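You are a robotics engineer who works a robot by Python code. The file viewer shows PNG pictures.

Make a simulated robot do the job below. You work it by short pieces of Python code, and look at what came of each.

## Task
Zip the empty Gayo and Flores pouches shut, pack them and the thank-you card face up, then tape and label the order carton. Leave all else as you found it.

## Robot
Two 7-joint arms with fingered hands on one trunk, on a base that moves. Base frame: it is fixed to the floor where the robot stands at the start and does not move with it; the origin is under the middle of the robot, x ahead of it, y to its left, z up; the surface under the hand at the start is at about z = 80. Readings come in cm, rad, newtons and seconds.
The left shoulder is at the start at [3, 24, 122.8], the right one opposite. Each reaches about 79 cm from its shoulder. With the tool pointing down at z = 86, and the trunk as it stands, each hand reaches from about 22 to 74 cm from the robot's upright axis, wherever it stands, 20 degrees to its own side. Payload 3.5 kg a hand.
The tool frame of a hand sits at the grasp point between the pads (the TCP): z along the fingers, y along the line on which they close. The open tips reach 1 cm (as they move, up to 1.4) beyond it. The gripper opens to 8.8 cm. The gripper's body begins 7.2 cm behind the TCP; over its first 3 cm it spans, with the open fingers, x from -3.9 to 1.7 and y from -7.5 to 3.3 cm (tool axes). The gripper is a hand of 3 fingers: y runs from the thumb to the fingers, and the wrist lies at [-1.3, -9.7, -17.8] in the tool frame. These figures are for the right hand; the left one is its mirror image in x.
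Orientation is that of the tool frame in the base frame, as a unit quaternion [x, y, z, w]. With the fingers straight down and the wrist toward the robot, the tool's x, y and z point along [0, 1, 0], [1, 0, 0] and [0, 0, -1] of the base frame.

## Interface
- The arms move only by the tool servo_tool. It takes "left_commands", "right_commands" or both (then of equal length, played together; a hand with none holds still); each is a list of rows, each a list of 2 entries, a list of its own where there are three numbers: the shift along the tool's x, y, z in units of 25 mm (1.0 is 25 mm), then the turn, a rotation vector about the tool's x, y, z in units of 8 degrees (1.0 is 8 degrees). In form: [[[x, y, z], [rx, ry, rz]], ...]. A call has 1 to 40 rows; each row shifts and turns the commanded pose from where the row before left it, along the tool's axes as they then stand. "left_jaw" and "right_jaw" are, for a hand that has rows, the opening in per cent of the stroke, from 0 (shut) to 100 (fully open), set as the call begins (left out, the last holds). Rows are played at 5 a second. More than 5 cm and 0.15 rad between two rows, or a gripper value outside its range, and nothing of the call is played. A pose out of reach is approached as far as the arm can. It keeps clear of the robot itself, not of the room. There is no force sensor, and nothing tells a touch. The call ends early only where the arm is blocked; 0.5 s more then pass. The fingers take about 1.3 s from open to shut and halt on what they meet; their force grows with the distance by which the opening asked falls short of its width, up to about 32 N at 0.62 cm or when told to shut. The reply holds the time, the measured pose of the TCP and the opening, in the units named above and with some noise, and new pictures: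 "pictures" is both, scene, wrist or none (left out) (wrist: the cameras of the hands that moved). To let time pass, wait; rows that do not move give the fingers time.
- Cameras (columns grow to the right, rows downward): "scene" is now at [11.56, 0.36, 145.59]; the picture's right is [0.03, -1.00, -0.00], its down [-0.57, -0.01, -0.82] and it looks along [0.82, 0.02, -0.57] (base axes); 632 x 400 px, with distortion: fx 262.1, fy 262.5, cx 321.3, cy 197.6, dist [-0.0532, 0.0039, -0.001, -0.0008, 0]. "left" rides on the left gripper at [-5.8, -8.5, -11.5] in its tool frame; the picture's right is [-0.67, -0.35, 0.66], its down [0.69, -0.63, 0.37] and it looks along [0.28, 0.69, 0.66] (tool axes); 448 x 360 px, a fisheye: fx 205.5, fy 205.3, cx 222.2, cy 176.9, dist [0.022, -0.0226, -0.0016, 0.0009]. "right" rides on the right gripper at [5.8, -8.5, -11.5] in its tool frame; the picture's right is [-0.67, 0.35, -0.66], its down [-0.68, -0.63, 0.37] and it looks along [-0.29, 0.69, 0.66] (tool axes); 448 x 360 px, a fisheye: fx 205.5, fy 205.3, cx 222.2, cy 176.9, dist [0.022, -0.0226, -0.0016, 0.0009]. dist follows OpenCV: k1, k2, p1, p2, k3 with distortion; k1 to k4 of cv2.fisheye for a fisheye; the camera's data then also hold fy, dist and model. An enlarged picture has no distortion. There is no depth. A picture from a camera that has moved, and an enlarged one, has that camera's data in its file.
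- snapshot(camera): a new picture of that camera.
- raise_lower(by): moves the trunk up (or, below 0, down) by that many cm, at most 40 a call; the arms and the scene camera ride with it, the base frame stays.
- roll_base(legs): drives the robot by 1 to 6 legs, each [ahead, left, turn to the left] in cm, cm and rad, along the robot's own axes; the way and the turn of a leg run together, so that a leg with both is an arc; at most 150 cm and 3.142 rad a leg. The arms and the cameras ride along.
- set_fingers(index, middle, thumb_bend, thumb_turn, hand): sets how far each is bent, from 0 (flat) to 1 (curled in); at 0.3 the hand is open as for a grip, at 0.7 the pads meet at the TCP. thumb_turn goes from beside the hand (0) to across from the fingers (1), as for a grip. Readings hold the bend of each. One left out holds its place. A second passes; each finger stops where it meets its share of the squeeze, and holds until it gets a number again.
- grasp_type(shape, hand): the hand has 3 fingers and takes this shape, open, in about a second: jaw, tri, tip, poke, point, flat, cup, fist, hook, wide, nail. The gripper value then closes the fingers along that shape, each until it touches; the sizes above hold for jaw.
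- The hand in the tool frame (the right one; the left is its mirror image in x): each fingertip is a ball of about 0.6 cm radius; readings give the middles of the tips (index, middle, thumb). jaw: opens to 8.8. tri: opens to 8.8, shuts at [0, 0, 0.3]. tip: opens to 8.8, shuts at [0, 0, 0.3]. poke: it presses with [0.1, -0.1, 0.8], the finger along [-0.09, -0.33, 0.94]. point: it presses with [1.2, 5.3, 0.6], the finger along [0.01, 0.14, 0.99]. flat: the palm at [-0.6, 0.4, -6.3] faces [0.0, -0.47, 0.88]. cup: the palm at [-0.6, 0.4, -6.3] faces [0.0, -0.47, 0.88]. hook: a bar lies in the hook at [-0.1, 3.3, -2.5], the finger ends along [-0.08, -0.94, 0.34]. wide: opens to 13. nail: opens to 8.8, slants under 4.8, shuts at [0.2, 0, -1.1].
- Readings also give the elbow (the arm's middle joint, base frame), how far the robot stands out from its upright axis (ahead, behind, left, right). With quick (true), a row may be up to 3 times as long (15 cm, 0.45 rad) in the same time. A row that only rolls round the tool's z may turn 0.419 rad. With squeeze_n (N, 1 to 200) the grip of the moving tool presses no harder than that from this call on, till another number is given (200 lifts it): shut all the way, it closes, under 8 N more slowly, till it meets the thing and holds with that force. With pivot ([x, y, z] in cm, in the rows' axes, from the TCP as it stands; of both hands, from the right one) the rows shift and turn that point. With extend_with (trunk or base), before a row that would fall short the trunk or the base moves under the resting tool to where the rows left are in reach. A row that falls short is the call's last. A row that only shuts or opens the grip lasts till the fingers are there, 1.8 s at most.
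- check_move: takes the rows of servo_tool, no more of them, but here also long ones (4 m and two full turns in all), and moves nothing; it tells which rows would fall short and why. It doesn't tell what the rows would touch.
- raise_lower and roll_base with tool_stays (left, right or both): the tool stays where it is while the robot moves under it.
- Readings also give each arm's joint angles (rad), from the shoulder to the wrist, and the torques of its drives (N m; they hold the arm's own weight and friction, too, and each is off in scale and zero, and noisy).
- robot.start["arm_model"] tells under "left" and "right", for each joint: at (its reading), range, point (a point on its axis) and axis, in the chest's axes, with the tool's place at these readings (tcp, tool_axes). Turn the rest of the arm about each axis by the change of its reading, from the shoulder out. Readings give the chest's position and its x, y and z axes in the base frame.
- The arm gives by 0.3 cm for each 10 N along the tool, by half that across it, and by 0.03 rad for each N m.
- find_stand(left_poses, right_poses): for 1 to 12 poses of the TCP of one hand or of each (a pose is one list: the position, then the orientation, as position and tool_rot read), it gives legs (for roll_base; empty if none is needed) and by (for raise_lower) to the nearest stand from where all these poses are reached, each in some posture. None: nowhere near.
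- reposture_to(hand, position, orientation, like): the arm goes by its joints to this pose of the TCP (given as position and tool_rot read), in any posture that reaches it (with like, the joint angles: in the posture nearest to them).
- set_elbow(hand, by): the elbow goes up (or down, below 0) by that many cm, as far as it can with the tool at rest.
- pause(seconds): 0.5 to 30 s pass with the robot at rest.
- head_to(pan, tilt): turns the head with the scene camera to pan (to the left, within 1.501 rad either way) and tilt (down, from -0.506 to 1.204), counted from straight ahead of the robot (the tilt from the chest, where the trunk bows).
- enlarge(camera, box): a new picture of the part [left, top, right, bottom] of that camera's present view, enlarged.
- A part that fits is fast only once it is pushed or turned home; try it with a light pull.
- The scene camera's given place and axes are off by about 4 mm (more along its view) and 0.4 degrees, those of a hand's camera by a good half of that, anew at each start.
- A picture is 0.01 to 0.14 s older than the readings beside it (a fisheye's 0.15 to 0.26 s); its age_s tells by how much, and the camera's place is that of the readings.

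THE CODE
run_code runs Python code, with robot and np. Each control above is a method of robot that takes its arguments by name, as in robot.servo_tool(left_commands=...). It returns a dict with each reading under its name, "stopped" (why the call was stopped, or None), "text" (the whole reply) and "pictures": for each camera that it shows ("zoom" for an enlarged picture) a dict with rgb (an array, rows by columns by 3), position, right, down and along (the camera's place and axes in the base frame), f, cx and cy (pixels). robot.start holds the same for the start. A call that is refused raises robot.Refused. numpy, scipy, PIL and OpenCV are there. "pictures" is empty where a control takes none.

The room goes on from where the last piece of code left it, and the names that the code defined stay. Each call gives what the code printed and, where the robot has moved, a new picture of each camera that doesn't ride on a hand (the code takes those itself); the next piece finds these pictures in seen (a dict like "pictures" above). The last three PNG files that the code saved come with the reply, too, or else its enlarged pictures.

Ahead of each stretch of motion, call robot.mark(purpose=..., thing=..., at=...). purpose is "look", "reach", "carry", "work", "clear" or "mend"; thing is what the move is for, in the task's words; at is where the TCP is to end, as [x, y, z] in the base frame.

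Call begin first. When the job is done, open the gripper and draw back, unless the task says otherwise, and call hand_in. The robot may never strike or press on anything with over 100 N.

Request:
begin()

```text
The code runs in /workdir/runs/start0.
time_s: 0.0
left_position: [36.77, 28.09, 96.1]
left_tool_rot: [0.707, 0.707, 0.0, 0.0]
left_width: 8.77
left_shape: jaw
left_bend: [0.3, 0.3, 0.3, 0.97]
left_fingertips: [[-0.47, 4.89, 0.25], [0.92, 5.01, 0.31], [0.0, -5.07, 0.11]]
left_joint angles: [0.07, 0.497, 0.033, 2.424, 1.145, -2.138, 1.105]
left_joint torques: [4.19, 3.19, 3.24, 4.1, -0.08, 0.19, -0.03]
left_elbow: [6.51, 38.61, 96.06]
right_position: [46.42, -11.05, 98.23]
right_tool_rot: [0.707, 0.707, -0.001, 0.0]
right_width: 8.76
right_shape: jaw
right_bend: [0.3, 0.3, 0.3, 0.97]
right_fingertips: [[0.55, 4.87, 0.23], [-0.96, 5.06, 0.26], [0.1, -4.98, 0.16]]
right_joint angles: [0.464, -0.127, -0.164, 2.046, 0.592, -2.278, 1.021]
right_joint torques: [9.32, -1.88, -0.37, 4.15, -0.19, 0.15, 0.16]
right_elbow: [16.9, -18.35, 96.32]
trunk travel left (down, up): [-30.5, 15.0]
robot x, y, heading: [-0.17, 0.05, 0.001]
stands out: [52.9, 23.0, 45.4, 30.6]
chest position: [-0.91, 0.01, 123.01]
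chest axes: [[0.998, -0.0001, -0.0626], [0.0, 1.0, -0.0009], [0.0626, 0.0009, 0.998]]
head pan, tilt: [0.024, 0.55]
at 0 s; pictures: scene
```

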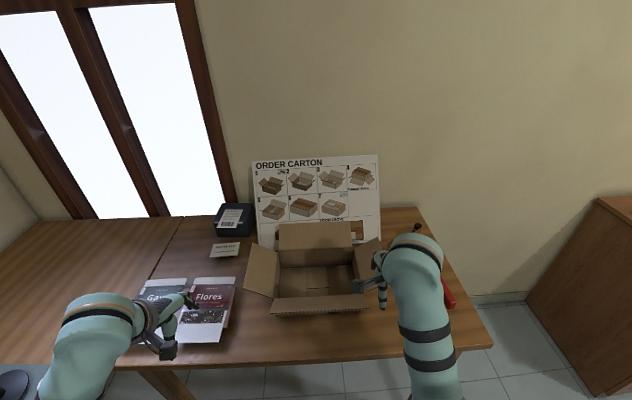

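```python
from PIL import Image
import cv2, json
print(robot.start.keys())
print({k:v for k,v in robot.start['pictures']['scene'].items() if k!='rgb'})
def save(p,name,s=1):
    im=Image.fromarray(p['rgb'] if isinstance(p,dict) else p)
    if s!=1: im=im.resize((int(im.width*s),int(im.height*s)),Image.LANCZOS)
    im.save(name)
r=robot.enlarge(camera='scene',box=[245,148,390,250]); print(r['text']); print(r['pictures']['zoom']['rgb'].shape)
save(r['pictures']['zoom'],'a.png')
r=robot.enlarge(camera='scene',box=[120,255,260,360]); save(r['pictures']['zoom'],'b.png')
r=robot.enlarge(camera='scene',box=[190,190,300,275]); save(r['pictures']['zoom'],'c.png')
print(robot.start['arm_model'])
```

```text
dict_keys(['stopped', 'text', 'time_s', 'left_position', 'left_tool_rot', 'left_width', 'left_shape', 'left_bend', 'left_fingertips', 'left_joint angles', 'left_joint torques', 'left_elbow', 'right_position', 'right_tool_rot', 'right_width', 'right_shape', 'right_bend', 'right_fingertips', 'right_joint angles', 'right_joint torques', 'right_elbow', 'trunk travel left (down, up)', 'robot x, y, heading', 'stands out', 'chest position', 'chest axes', 'head pan, tilt', 'pictures', 'arm_model'])
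{'position': array([ 11.56,   0.36, 145.59]), 'right': array([ 2.510e-02, -9.997e-01, -7.000e-04]), 'down': array([-0.5744, -0.0138, -0.8185]), 'along': array([ 0.8182,  0.0209, -0.5746]), 'f': 262.1, 'cx': 321.3, 'cy': 197.6, 'fy': 262.5, 'dist': array([-0.0532,  0.0039, -0.001 , -0.0008,  0.    ]), 'model': 'radial', 'age_s': 0.033}
3.86 times; it has an f, cx and cy of its own
(396, 632, 3)
{'left': {'at': [0.07034, 0.49742, 0.03281, 2.42496, 1.14511, -2.13733, 1.10514], 'range': [[-1.15192, 2.96706], [-0.40143, 2.56563], [-2.56563, 2.56563], [0.03491, 2.51327], [-2.86234, 2.86234], [-2.86234, 2.86234], [-3.00197, 3.00197]], 'point': [[3.8, 17.19, 0.13], [3.94, 23.93, 0.14], [4.57, 28.24, -7.78], [8.93, 38.33, -26.0], [16.74, 36.01, -20.93], [28.43, 29.11, -7.01], [32.01, 29.12, -11.19]], 'axis': [[0.0005, -0.9551, -0.2964], [0.9974, -0.0208, 0.0687], [-0.0703, -0.4772, 0.876], [0.0473, -0.8787, -0.4749], [-0.6015, 0.3545, -0.7159], [-0.9129, -0.3889, -0.1243], [-0.6509, -0.0008, 0.7591]], 'slides': [False, False, False, False, False, False, False], 'tcp': [39.22, 27.86, -24.15], 'tool_axes': [[-0.0002, 1.0, 0.0009], [0.998, 0.0001, 0.063], [0.063, 0.0009, -0.998]]}, 'right': {'at': [0.46461, -0.12758, -0.16441, 2.045, 0.59202, -2.27748, 1.02049], 'range': [[-1.15192, 2.96706], [-0.40143, 2.56563], [-2.56563, 2.56563], [0.03491, 2.51327], [-2.86234, 2.86234], [-2.86234, 2.86234], [-3.00197, 3.00197]], 'point': [[3.8, -17.41, 0.1], [4.69, -24.08, 0.29], [8.39, -22.67, -7.83], [19.47, -18.53, -25.51], [26.86, -16.04, -19.93], [37.94, -12.4, -4.37], [41.52, -12.4, -8.55]], 'axis': [[-0.0004, -0.9556, 0.2947], [-0.8933, -0.1321, -0.4297], [0.4092, 0.1565, -0.8989], [0.3297, -0.944, -0.0143], [0.5701, 0.187, 0.8], [0.8857, -0.4534, 0.1001], [0.6505, 0.0, -0.7595]], 'slides':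 [False, False, False, False, False, False, False], 'tcp': [48.72, -11.13, -21.52], 'tool_axes': [[0.0006, 1.0, 0.0005], [0.9981, -0.0006, 0.0625], [0.0625, 0.0005, -0.998]]}}
at 0 s; pictures: a.png, b.png, c.png
```

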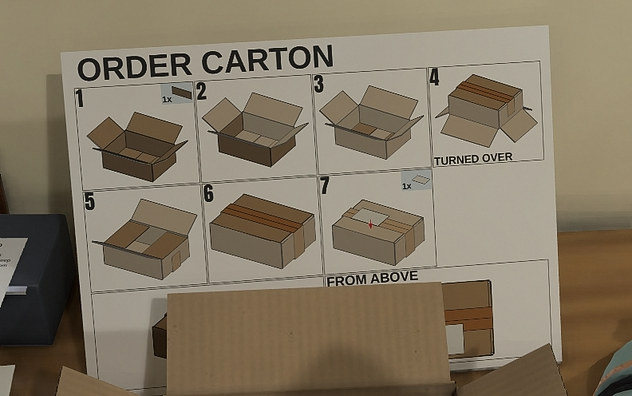

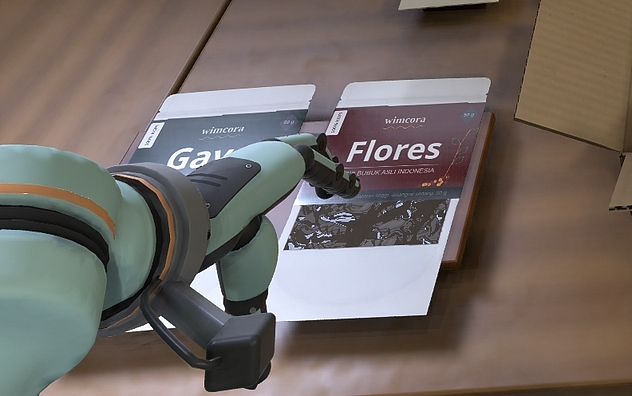

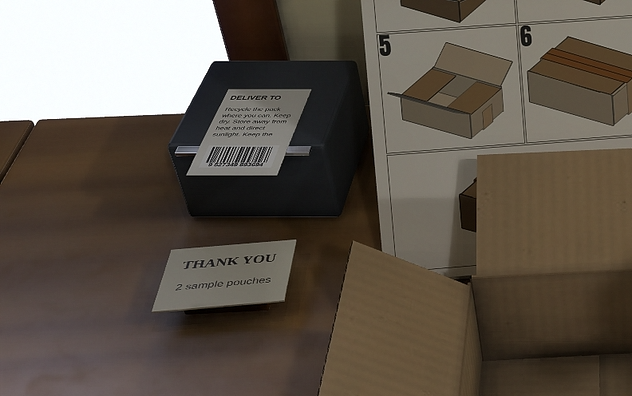

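```python
r=robot.enlarge(camera='scene',box=[235,210,395,325]); save(r['pictures']['zoom'],'a.png',1.5)
rl=robot.snapshot(camera='left'); save(rl['pictures']['left'],'b.png',2)
rr=robot.snapshot(camera='right'); save(rr['pictures']['right'],'c.png',2)
print(rl['text'])
```

```text
taken
at 0 s; pictures: a.png, b.png, c.png
```

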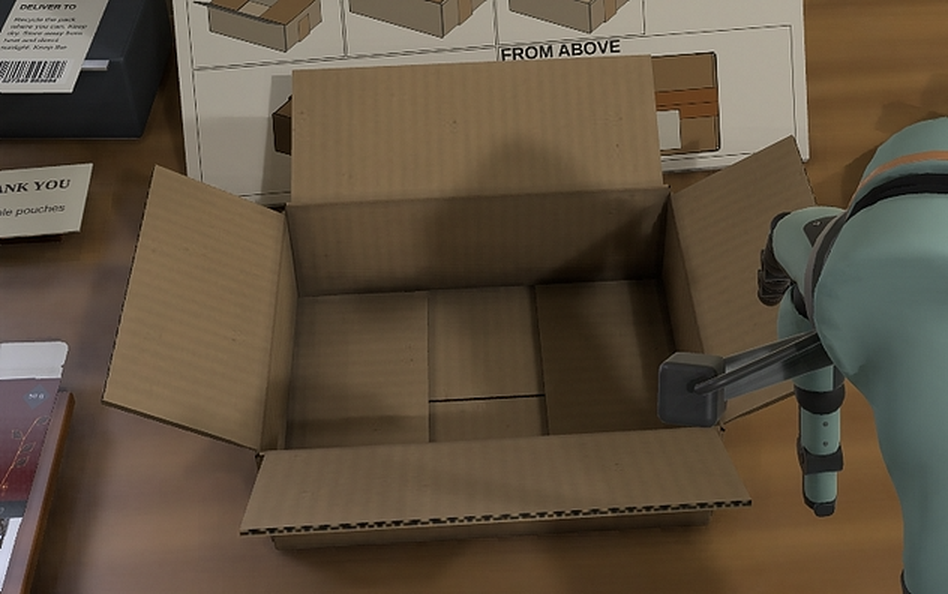

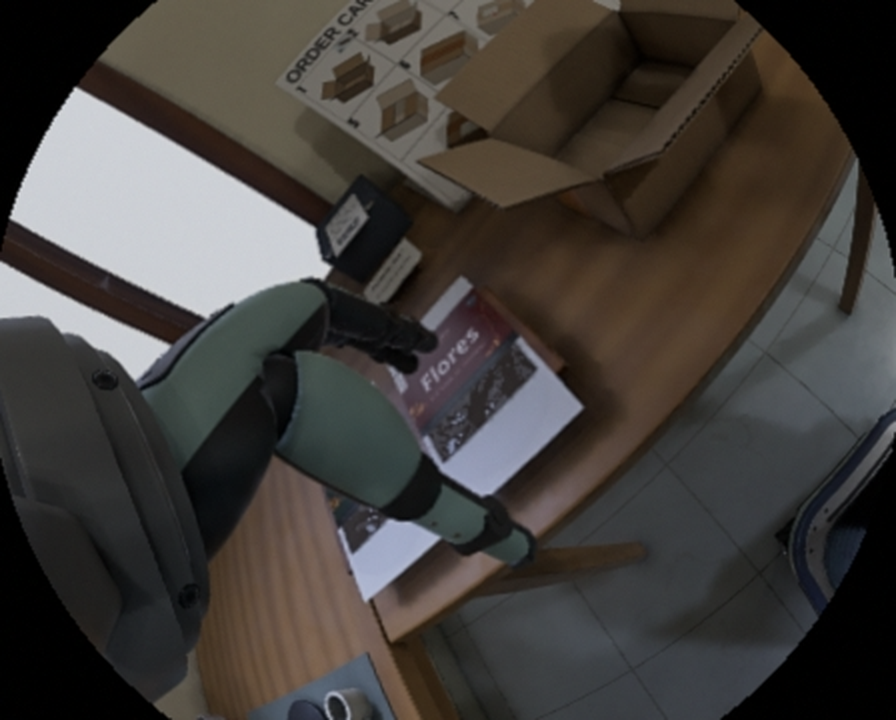

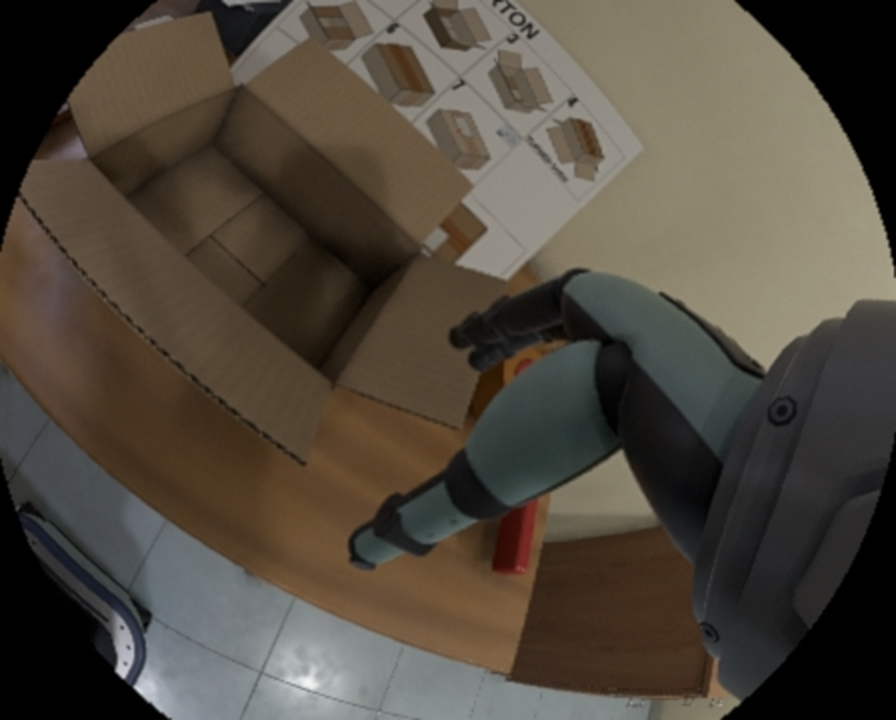

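```python
r=robot.enlarge(camera='scene',box=[255,162,325,228]); save(r['pictures']['zoom'],'a.png',2)
r=robot.enlarge(camera='scene',box=[310,160,385,250]); save(r['pictures']['zoom'],'b.png',2)
r=robot.enlarge(camera='scene',box=[370,205,500,330]); save(r['pictures']['zoom'],'c.png',2)
```

```text
at 0 s; pictures: a.png, b.png, c.png
```

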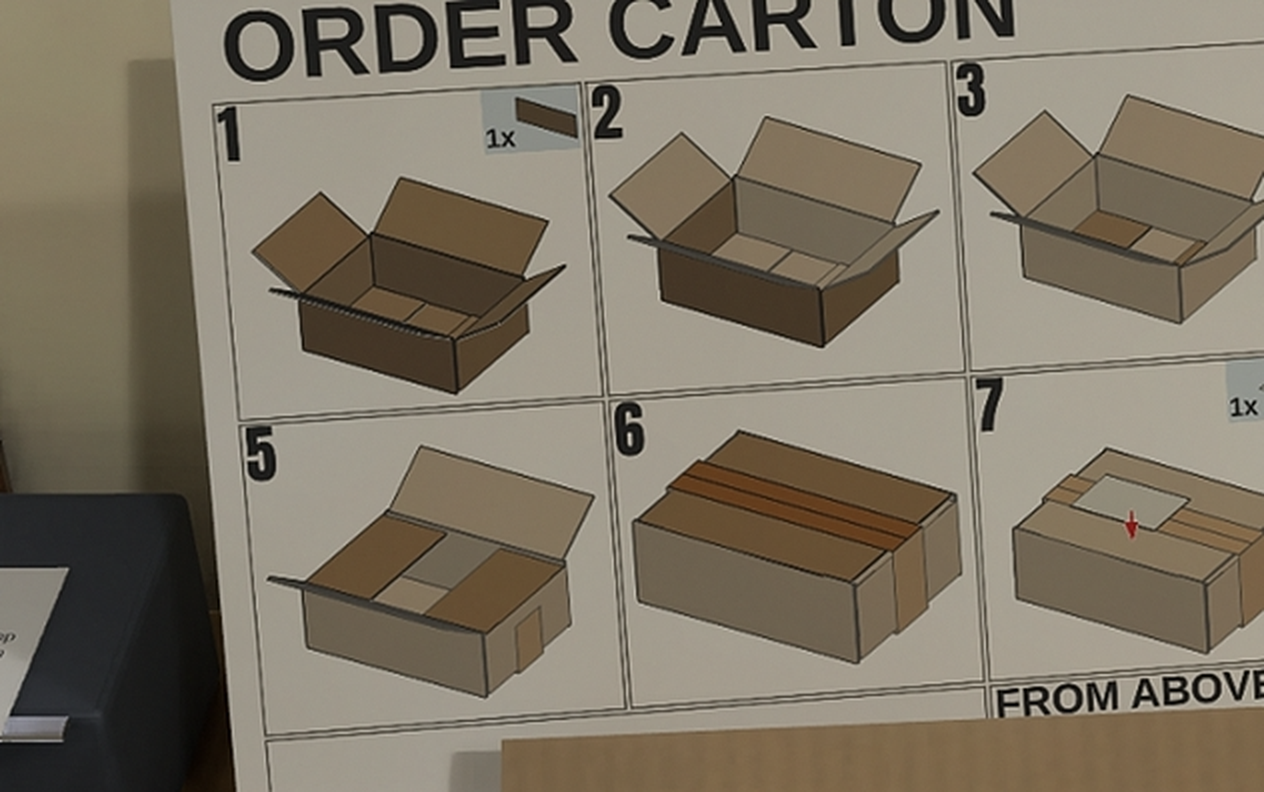

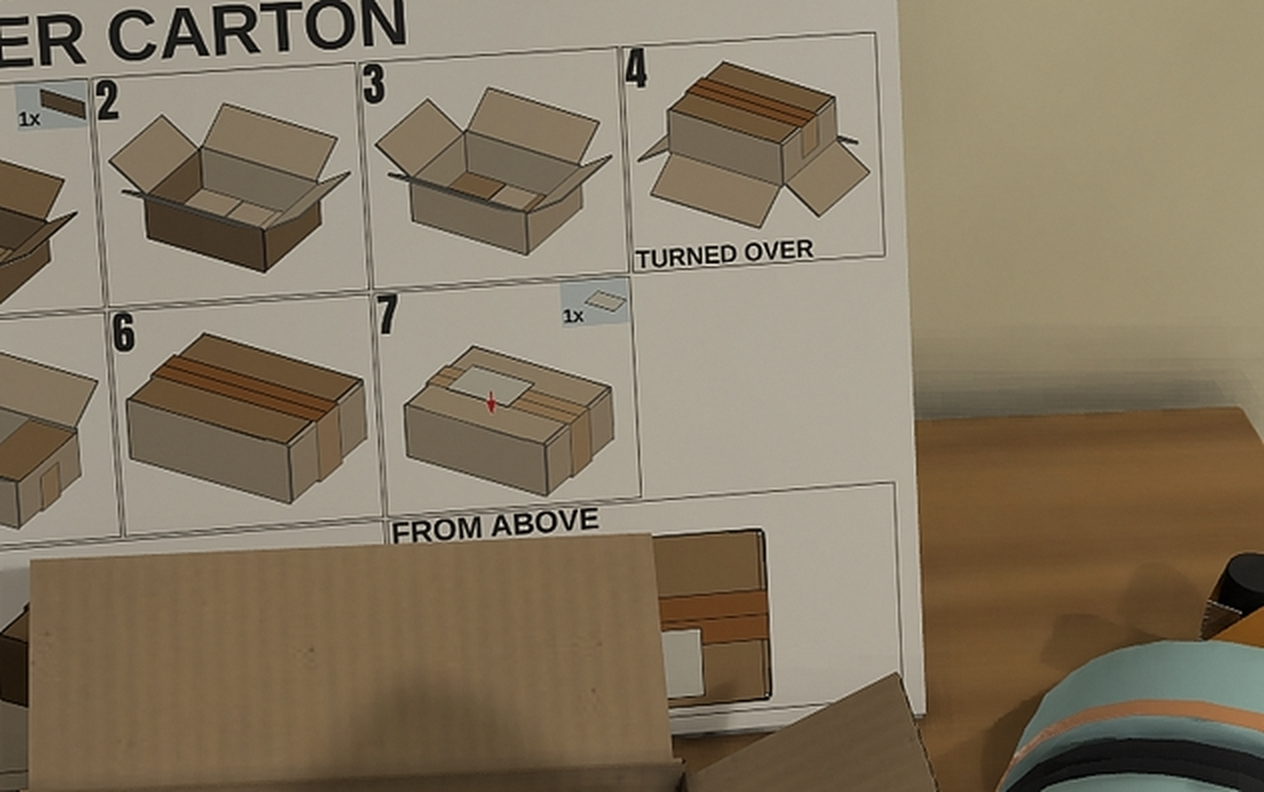

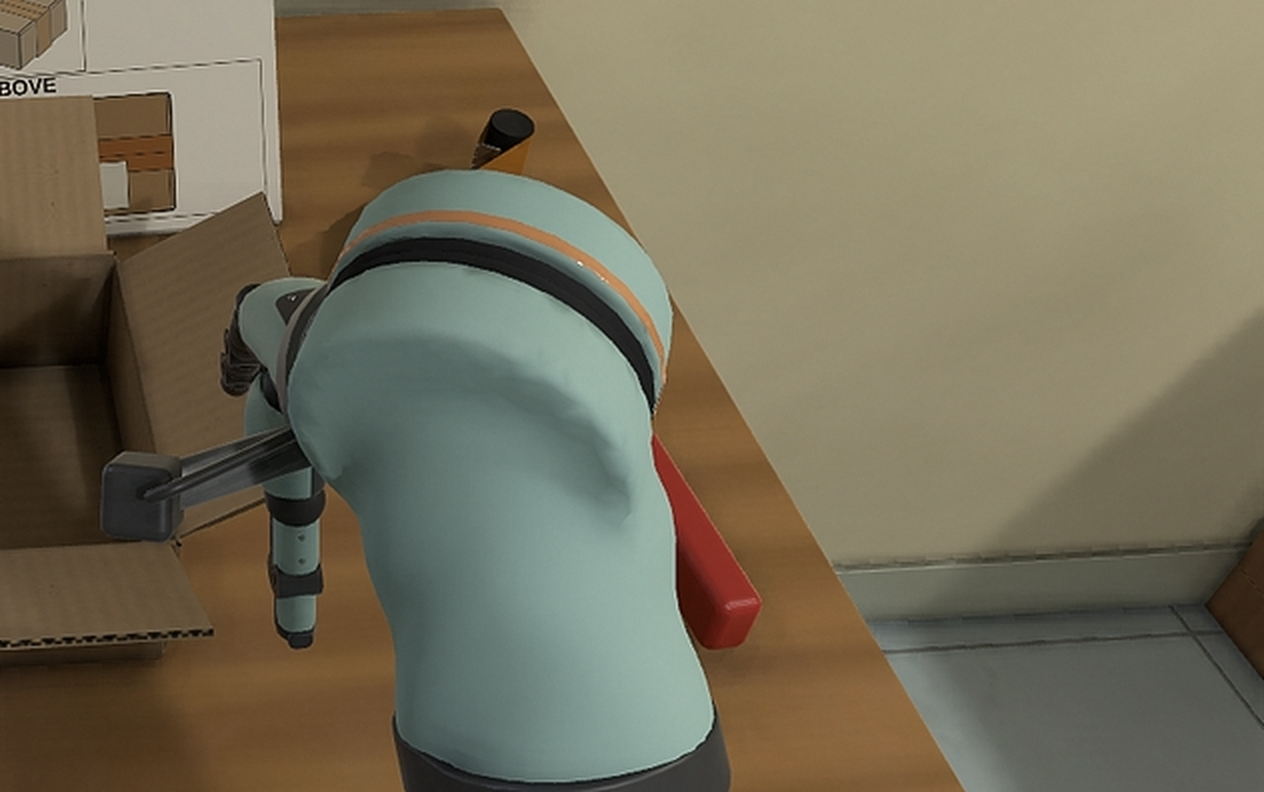

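```python
from scipy.spatial.transform import Rotation as Ro, Slerp
np.set_printoptions(precision=2,suppress=True,linewidth=160)
def Kd(p):
    K=np.array([[p['f'],0,p['cx']],[0,p.get('fy',p['f']),p['cy']],[0,0,1.]])
    return K,p.get('dist',None),p.get('model',None)
def camR(p): return np.array([p['right'],p['down'],p['along']],float).T
def ray(p,u,v):
    K,d,m=Kd(p); pt=np.array([[[u,v]]],float)
    if d is None: n=np.array([(u-K[0,2])/K[0,0],(v-K[1,2])/K[1,1]])
    elif m=='radial': n=cv2.undistortPointsIter(pt,K,np.array(d,float),None,None,(3,50,1e-9))[0,0]
    else:
        x=np.array([(u-K[0,2])/K[0,0],(v-K[1,2])/K[1,1]]); td=np.linalg.norm(x); t=td
        for i in range(20): t=td/(1+d[0]*t**2+d[1]*t**4+d[2]*t**6+d[3]*t**8)
        w=camR(p)@np.r_[np.sin(t)*x/max(td,1e-9),np.cos(t)]; return w/np.linalg.norm(w)
    w=camR(p)@np.r_[n,1]; return w/np.linalg.norm(w)
def onz(p,u,v,z):
    w=ray(p,u,v); o=np.array(p['position'],float); return o+w*(z-o[2])/w[2]
def onplane(p,u,v,P,n):
    w=ray(p,u,v); o=np.array(p['position'],float); return o+w*np.dot(np.array(P)-o,n)/np.dot(w,n)
def proj(p,P):
    K,d,m=Kd(p); P=np.atleast_2d(np.array(P,float)); c=(P-np.array(p['position']))@camR(p)
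    if d is None: o=c[:,:2]/c[:,2:]
    elif m=='radial':
        x,y=(c[:,:2]/c[:,2:]).T; r2=x*x+y*y; k=1+d[0]*r2+d[1]*r2**2+d[4]*r2**3
        o=np.c_[x*k+2*d[2]*x*y+d[3]*(r2+2*x*x), y*k+d[2]*(r2+2*y*y)+2*d[3]*x*y]
    else:
        rr=np.linalg.norm(c[:,:2],axis=1); t=np.arctan2(rr,c[:,2]); td=t*(1+d[0]*t**2+d[1]*t**4+d[2]*t**6+d[3]*t**8)
        o=c[:,:2]/np.maximum(rr,1e-9)[:,None]*td[:,None]
    return o*[K[0,0],K[1,1]]+[K[0,2],K[1,2]]
def tri(*obs):
    A=np.zeros((3,3));b=np.zeros(3);rs=[]
    for p,u,v in obs:
        w=ray(p,u,v);o=np.array(p['position'],float);M=np.eye(3)-np.outer(w,w);A+=M;b+=M@o;rs.append((M,o))
    X=np.linalg.solve(A,b); return X,round(max(np.linalg.norm(M@(X-o)) for M,o in rs),2)
def zoom(cam,box,name=None,s=2):
    p=robot.enlarge(camera=cam,box=[int(b) for b in box])['pictures']['zoom']
    q=dict(p)
    if s!=1:
        q['rgb']=np.array(Image.fromarray(p['rgb']).resize((p['rgb'].shape[1]*s,p['rgb'].shape[0]*s),Image.LANCZOS))
        q['f']=p['f']*s; q['cx']=(p['cx']+.5)*s-.5; q['cy']=(p['cy']+.5)*s-.5
        if 'fy' in p: q['fy']=p['fy']*s
    if name: save(q,name)
    return q
def ortho(p,z,x0,x1,y0,y1,ppc=20,name=None,grid=5):
    # top view: up = +x, left = +y
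    W=int((y1-y0)*ppc);H=int((x1-x0)*ppc)
    yy,xx=np.meshgrid(y1-np.arange(W)/ppc,x1-np.arange(H)/ppc)
    uv=proj(p,np.c_[xx.ravel(),yy.ravel(),np.full(xx.size,z)]).reshape(H,W,2).astype(np.float32)
    im=cv2.remap(p['rgb'],uv[...,0],uv[...,1],cv2.INTER_CUBIC)
    if grid:
        ov=im.copy()
        for x in np.arange(np.ceil(x0/grid)*grid,x1,grid):
            v=int(round((x1-x)*ppc)); cv2.line(ov,(0,v),(W,v),(0,255,255),1); cv2.putText(im,'%g'%x,(2,v-2),0,.45,(255,255,0),1)
        for y in np.arange(np.ceil(y0/grid)*grid,y1,grid):
            u=int(round((y1-y)*ppc)); cv2.line(ov,(u,0),(u,H),(0,255,255),1); cv2.putText(im,'%g'%y,(u+2,12),0,.45,(255,255,0),1)
        im=cv2.addWeighted(im,.75,ov,.25,0)
    if name: save(im,name)
    return im
S0=robot.start['pictures']['scene']; L0=rl['pictures']['left']; R0=rr['pictures']['right']
print({k:v for k,v in L0.items() if k!='rgb'})
Z1=zoom('scene',[160,268,245,350],'a.png')
print({k:v for k,v in Z1.items() if k!='rgb'})
ZL1=zoom('left',[160,110,320,310],'b.png')
ZS=zoom('scene',[235,210,395,325],'c.png')
```

```text
{'position': array([ 28.19,  22.19, 107.71]), 'right': array([-0.35, -0.67, -0.65]), 'down': array([-0.63,  0.68, -0.37]), 'along': array([ 0.69,  0.28, -0.66]), 'f': 205.5, 'cx': 222.2, 'cy': 176.9, 'fy': 205.3, 'dist': array([ 0.02, -0.02, -0.  ,  0.  ]), 'model': 'fisheye', 'age_s': 0.221}
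{'position': array([ 11.56,   0.36, 145.59]), 'right': array([ 0.03, -1.  , -0.  ]), 'down': array([-0.57, -0.01, -0.82]), 'along': array([ 0.82,  0.02, -0.57]), 'f': 2368.8, 'cx': 1737.5, 'cy': -641.1, 'age_s': 0.033}
at 0 s; pictures: a.png, b.png, c.png
```

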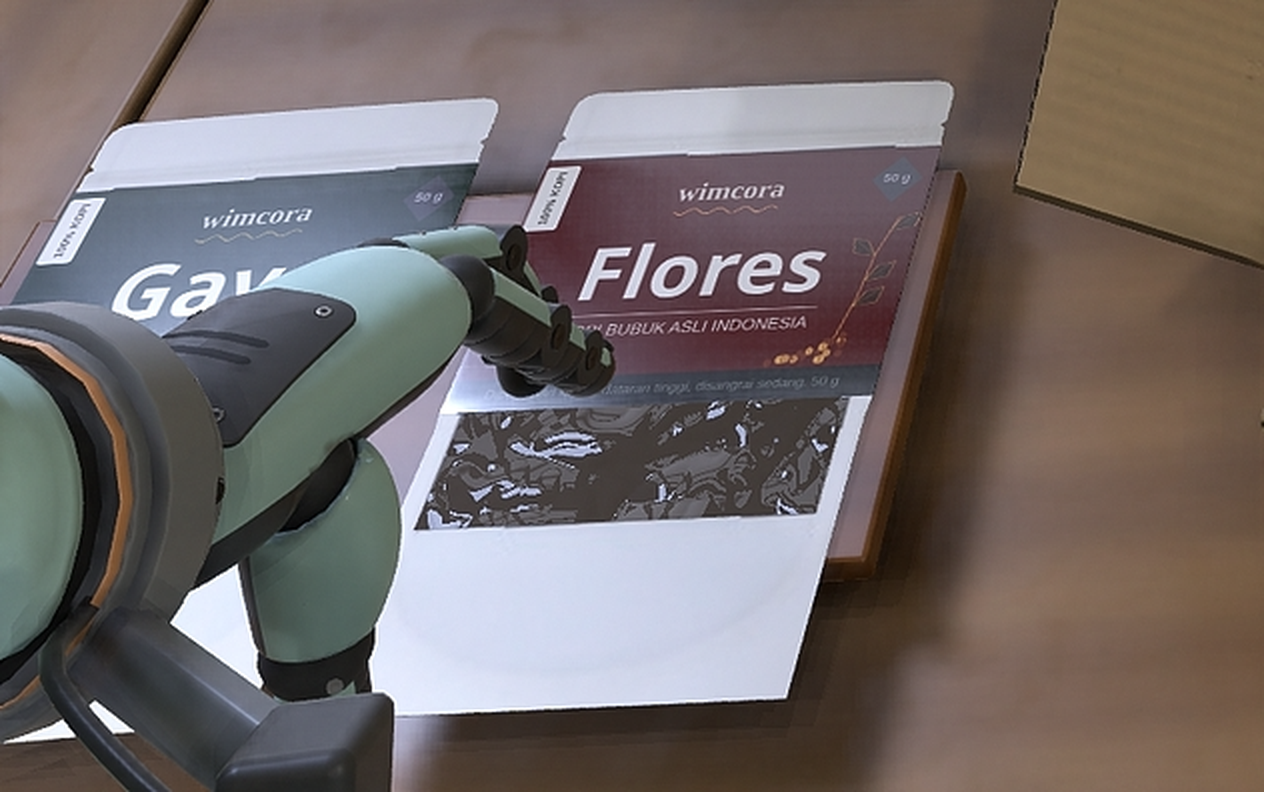

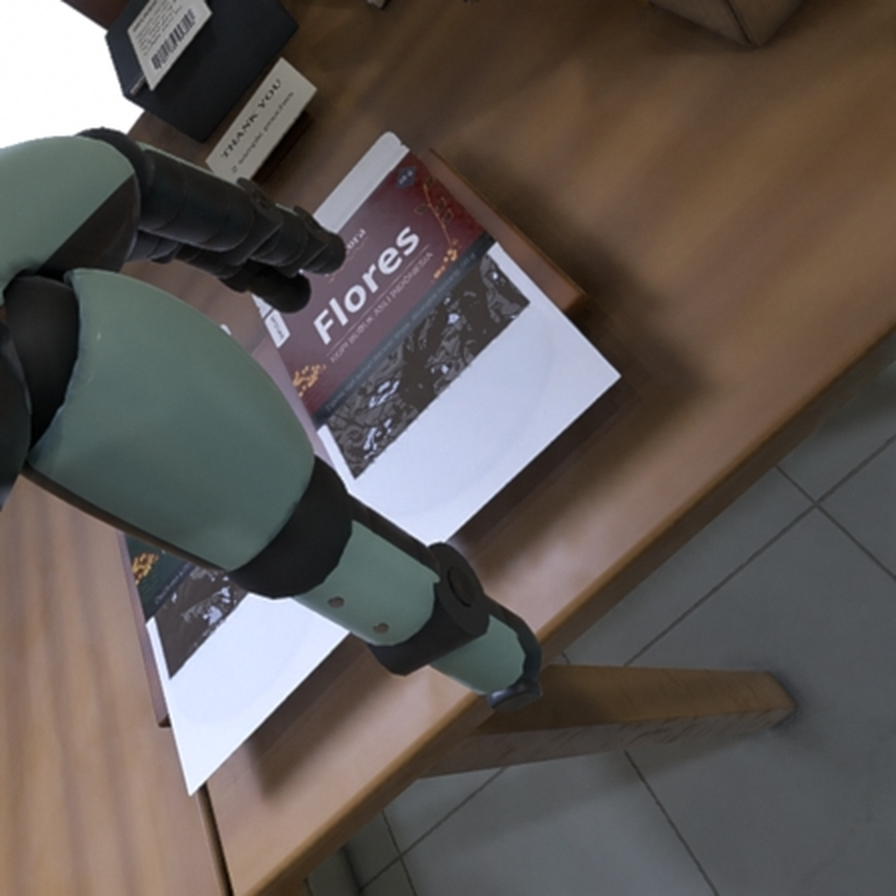

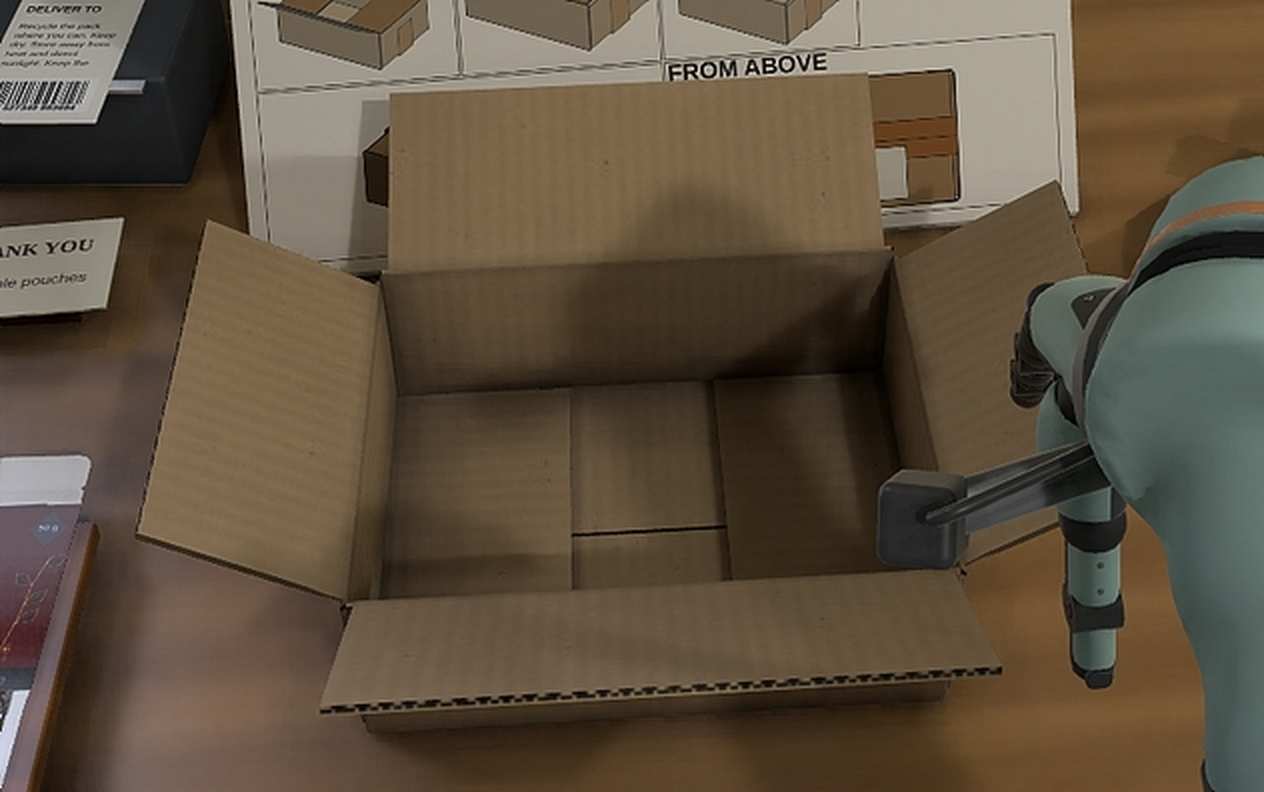

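```python
print('flores near right',tri((Z1,787,698),(ZL1,620,377)))
print('flores win r',tri((Z1,816,514),(ZL1,530,302)))
print('flores win l',tri((Z1,415,529),(ZL1,355,478)))
print('flores red r',tri((Z1,940,146),(ZL1,409,149)))
print('flores far r',tri((Z1,951,84),(ZL1,392,132)))
print('board far r',tri((Z1,961,172),(ZL1,431,150)))
print('board near r',tri((Z1,875,562),(ZL1,584,293)))
ZC=zoom('scene',[195,195,275,265],'a.png')
ZLC=zoom('left',[140,70,240,170],'b.png')
ZLB=zoom('left',[200,0,400,140],'c.png')
```

```text
flores near right (array([41.74, 26.17, 81.07]), np.float64(0.1))
flores win r (array([46.29, 26.85, 81.96]), np.float64(0.2))
flores win l (array([43.9 , 36.15, 84.8 ]), np.float64(0.21))
flores red r (array([57.49, 26.67, 83.01]), np.float64(0.22))
flores far r (array([59.9 , 26.99, 82.79]), np.float64(0.09))
board far r (array([57.06, 25.98, 82.29]), np.float64(0.19))
board near r (array([45.44, 25.08, 81.11]), np.float64(0.18))
at 0 s; pictures: a.png, b.png, c.png
```

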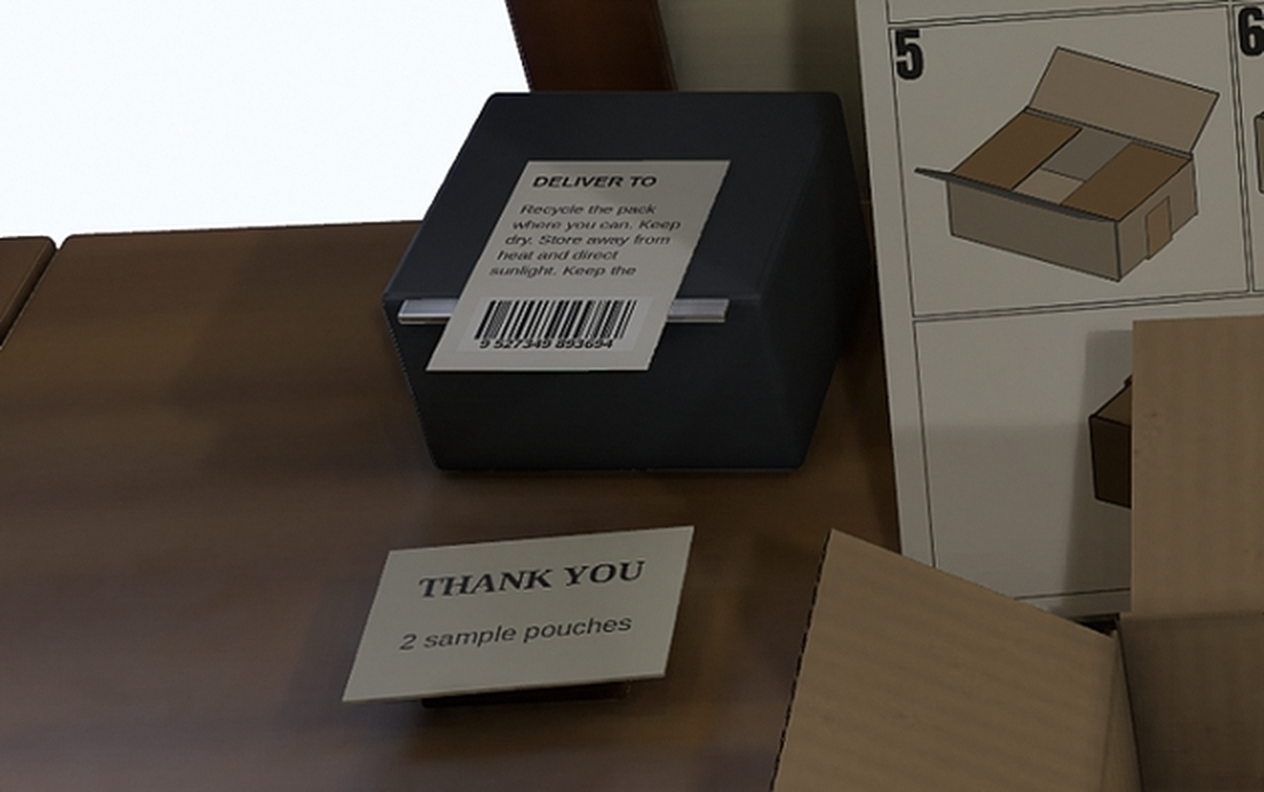

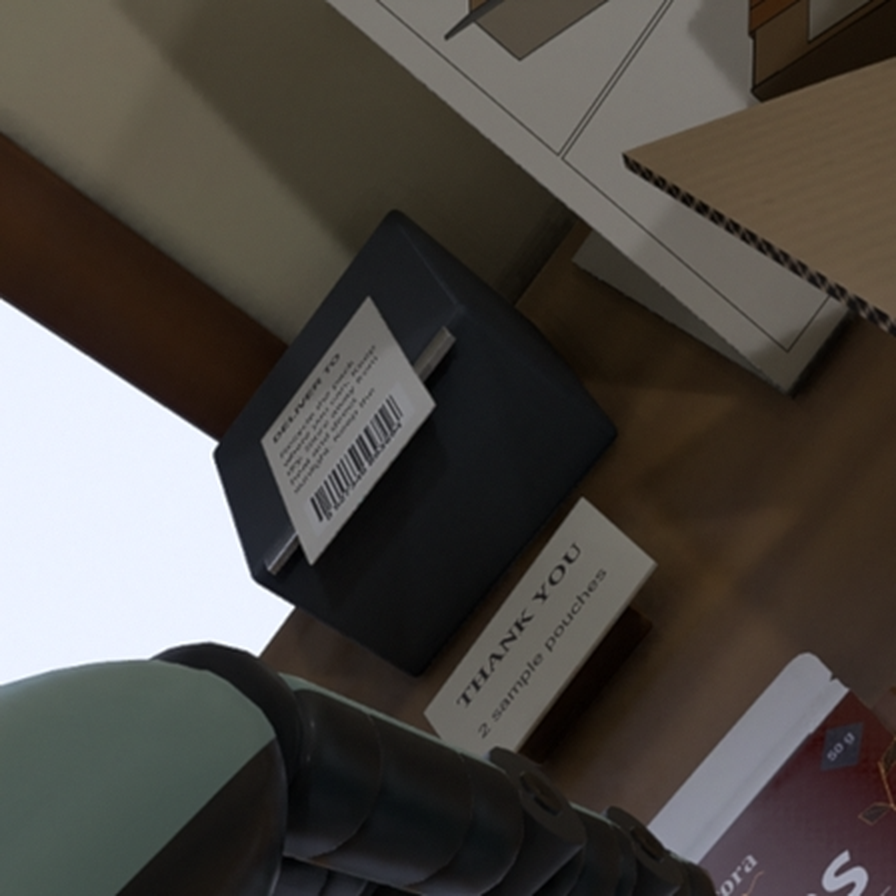

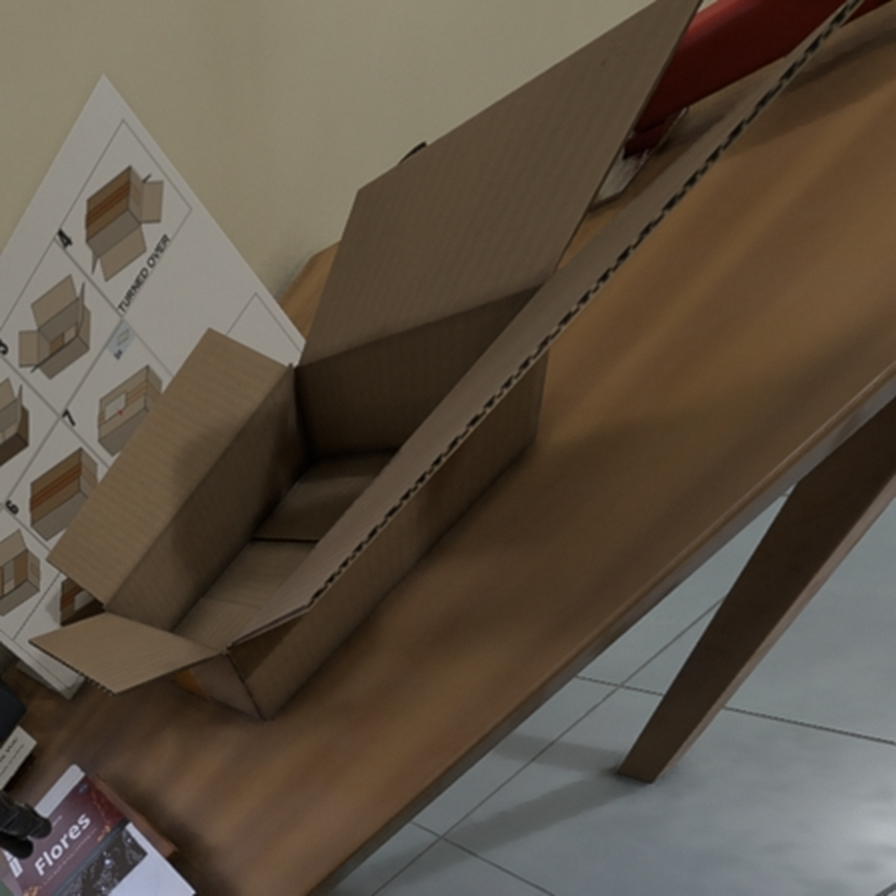

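```python
print('card FR',tri((ZC,693,527),(ZLC,582,498)))
print('card NR',tri((ZC,664,676),(ZLC,657,564)))
print('card FL',tri((ZC,389,551),(ZLC,425,713)))
print('label NR',tri((ZC,648,370),(ZLC,435,404)))
print('label NL',tri((ZC,426,370),(ZLC,312,564)))
print('label FR',tri((ZC,730,161),(ZLC,370,297)))
print('label FL',tri((ZC,528,161),(ZLC,262,438)))
print('printer bottom NR',tri((ZC,803,469),(ZLC,617,432)))
print('printer bottom NL',tri((ZC,438,469),(ZLC,417,676)))
print('flapL far tip',tri((ZS,206,220),(ZLB,30,641)))
print('flapL near tip',tri((ZS,137,535),(ZLB,113,692)))
print('near left top',tri((ZS,345,606),(ZLB,227,650)))
print('near left bottom',tri((ZS,370,733),(ZLB,266,719)))
print('far left top',tri((ZS,381,275),(ZLB,104,610)))
print('far right top',tri((ZS,893,252),(ZLB,295,367)))
print('near flap left tip',tri((ZS,320,712),(ZLB,308,606)))
print('far flap left tip',tri((ZS,390,94),(ZLB,47,561)))
print('far flap right tip',tri((ZS,868,73),(ZLB,210,328)))
print('right flap far tip',tri((ZS,1058,181),(ZLB,357,190)))
ZRB=zoom('right',[0,0,260,240],'a.png')
ZRG=zoom('right',[200,130,330,310],'b.png')
```

```text
card FR (array([74.72, 29.85, 82.45]), np.float64(0.23))
card NR (array([68.93, 29.08, 82.26]), np.float64(0.22))
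card FL (array([73.2 , 38.54, 82.66]), np.float64(0.19))
label NR (array([75.77, 30.52, 87.8 ]), np.float64(0.21))
label NL (array([75.42, 36.97, 87.92]), np.float64(0.17))
label FR (array([85.7 , 30.71, 87.92]), np.float64(0.17))
label FL (array([85.16, 37.05, 88.18]), np.float64(0.14))
printer bottom NR (array([79.38, 28.01, 80.5 ]), np.float64(0.27))
printer bottom NL (array([78.57, 39.4 , 80.9 ]), np.float64(0.21))
flapL far tip (array([64.62, 21.56, 92.47]), np.float64(0.09))
flapL near tip (array([49.31, 20.34, 92.63]), np.float64(0.28))
near left top (array([49.71, 13.49, 87.97]), np.float64(0.14))
near left bottom (array([49.62, 13.36, 79.87]), np.float64(0.2))
far left top (array([65.82, 14.81, 88.17]), np.float64(0.16))
far right top (array([67.59, -7.93, 88.13]), np.float64(0.04))
near flap left tip (array([42.81, 12.52, 92.64]), np.float64(0.09))
far flap left tip (array([72.49, 14.99, 92.81]), np.float64(0.1))
far flap right tip (array([74.15, -6.89, 93.05]), np.float64(0.03))
right flap far tip (array([ 67.69, -14.62,  92.69]), np.float64(0.11))
at 0 s; pictures: a.png, b.png
```

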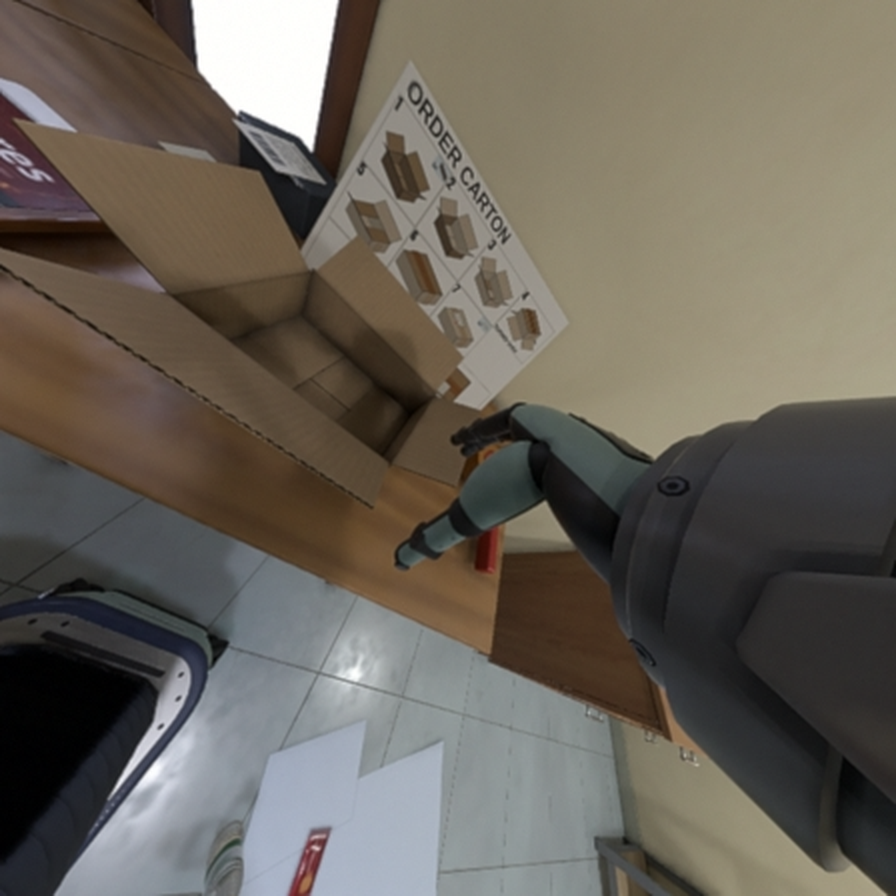

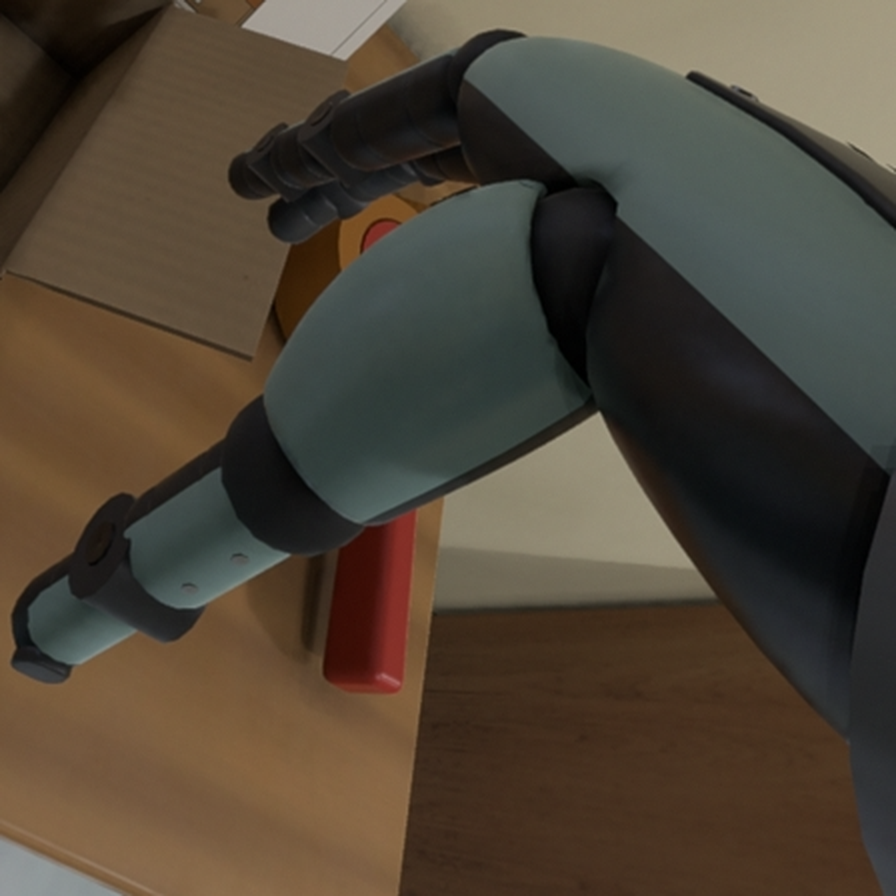

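```python
ZF=zoom('scene',[190,270,240,300],'a.png')
ZG=zoom('scene',[140,272,192,302],'b.png')
ZRF=zoom('right',[5,20,95,90],'c.png')
```

```text
at 0 s; pictures: a.png, b.png, c.png
```

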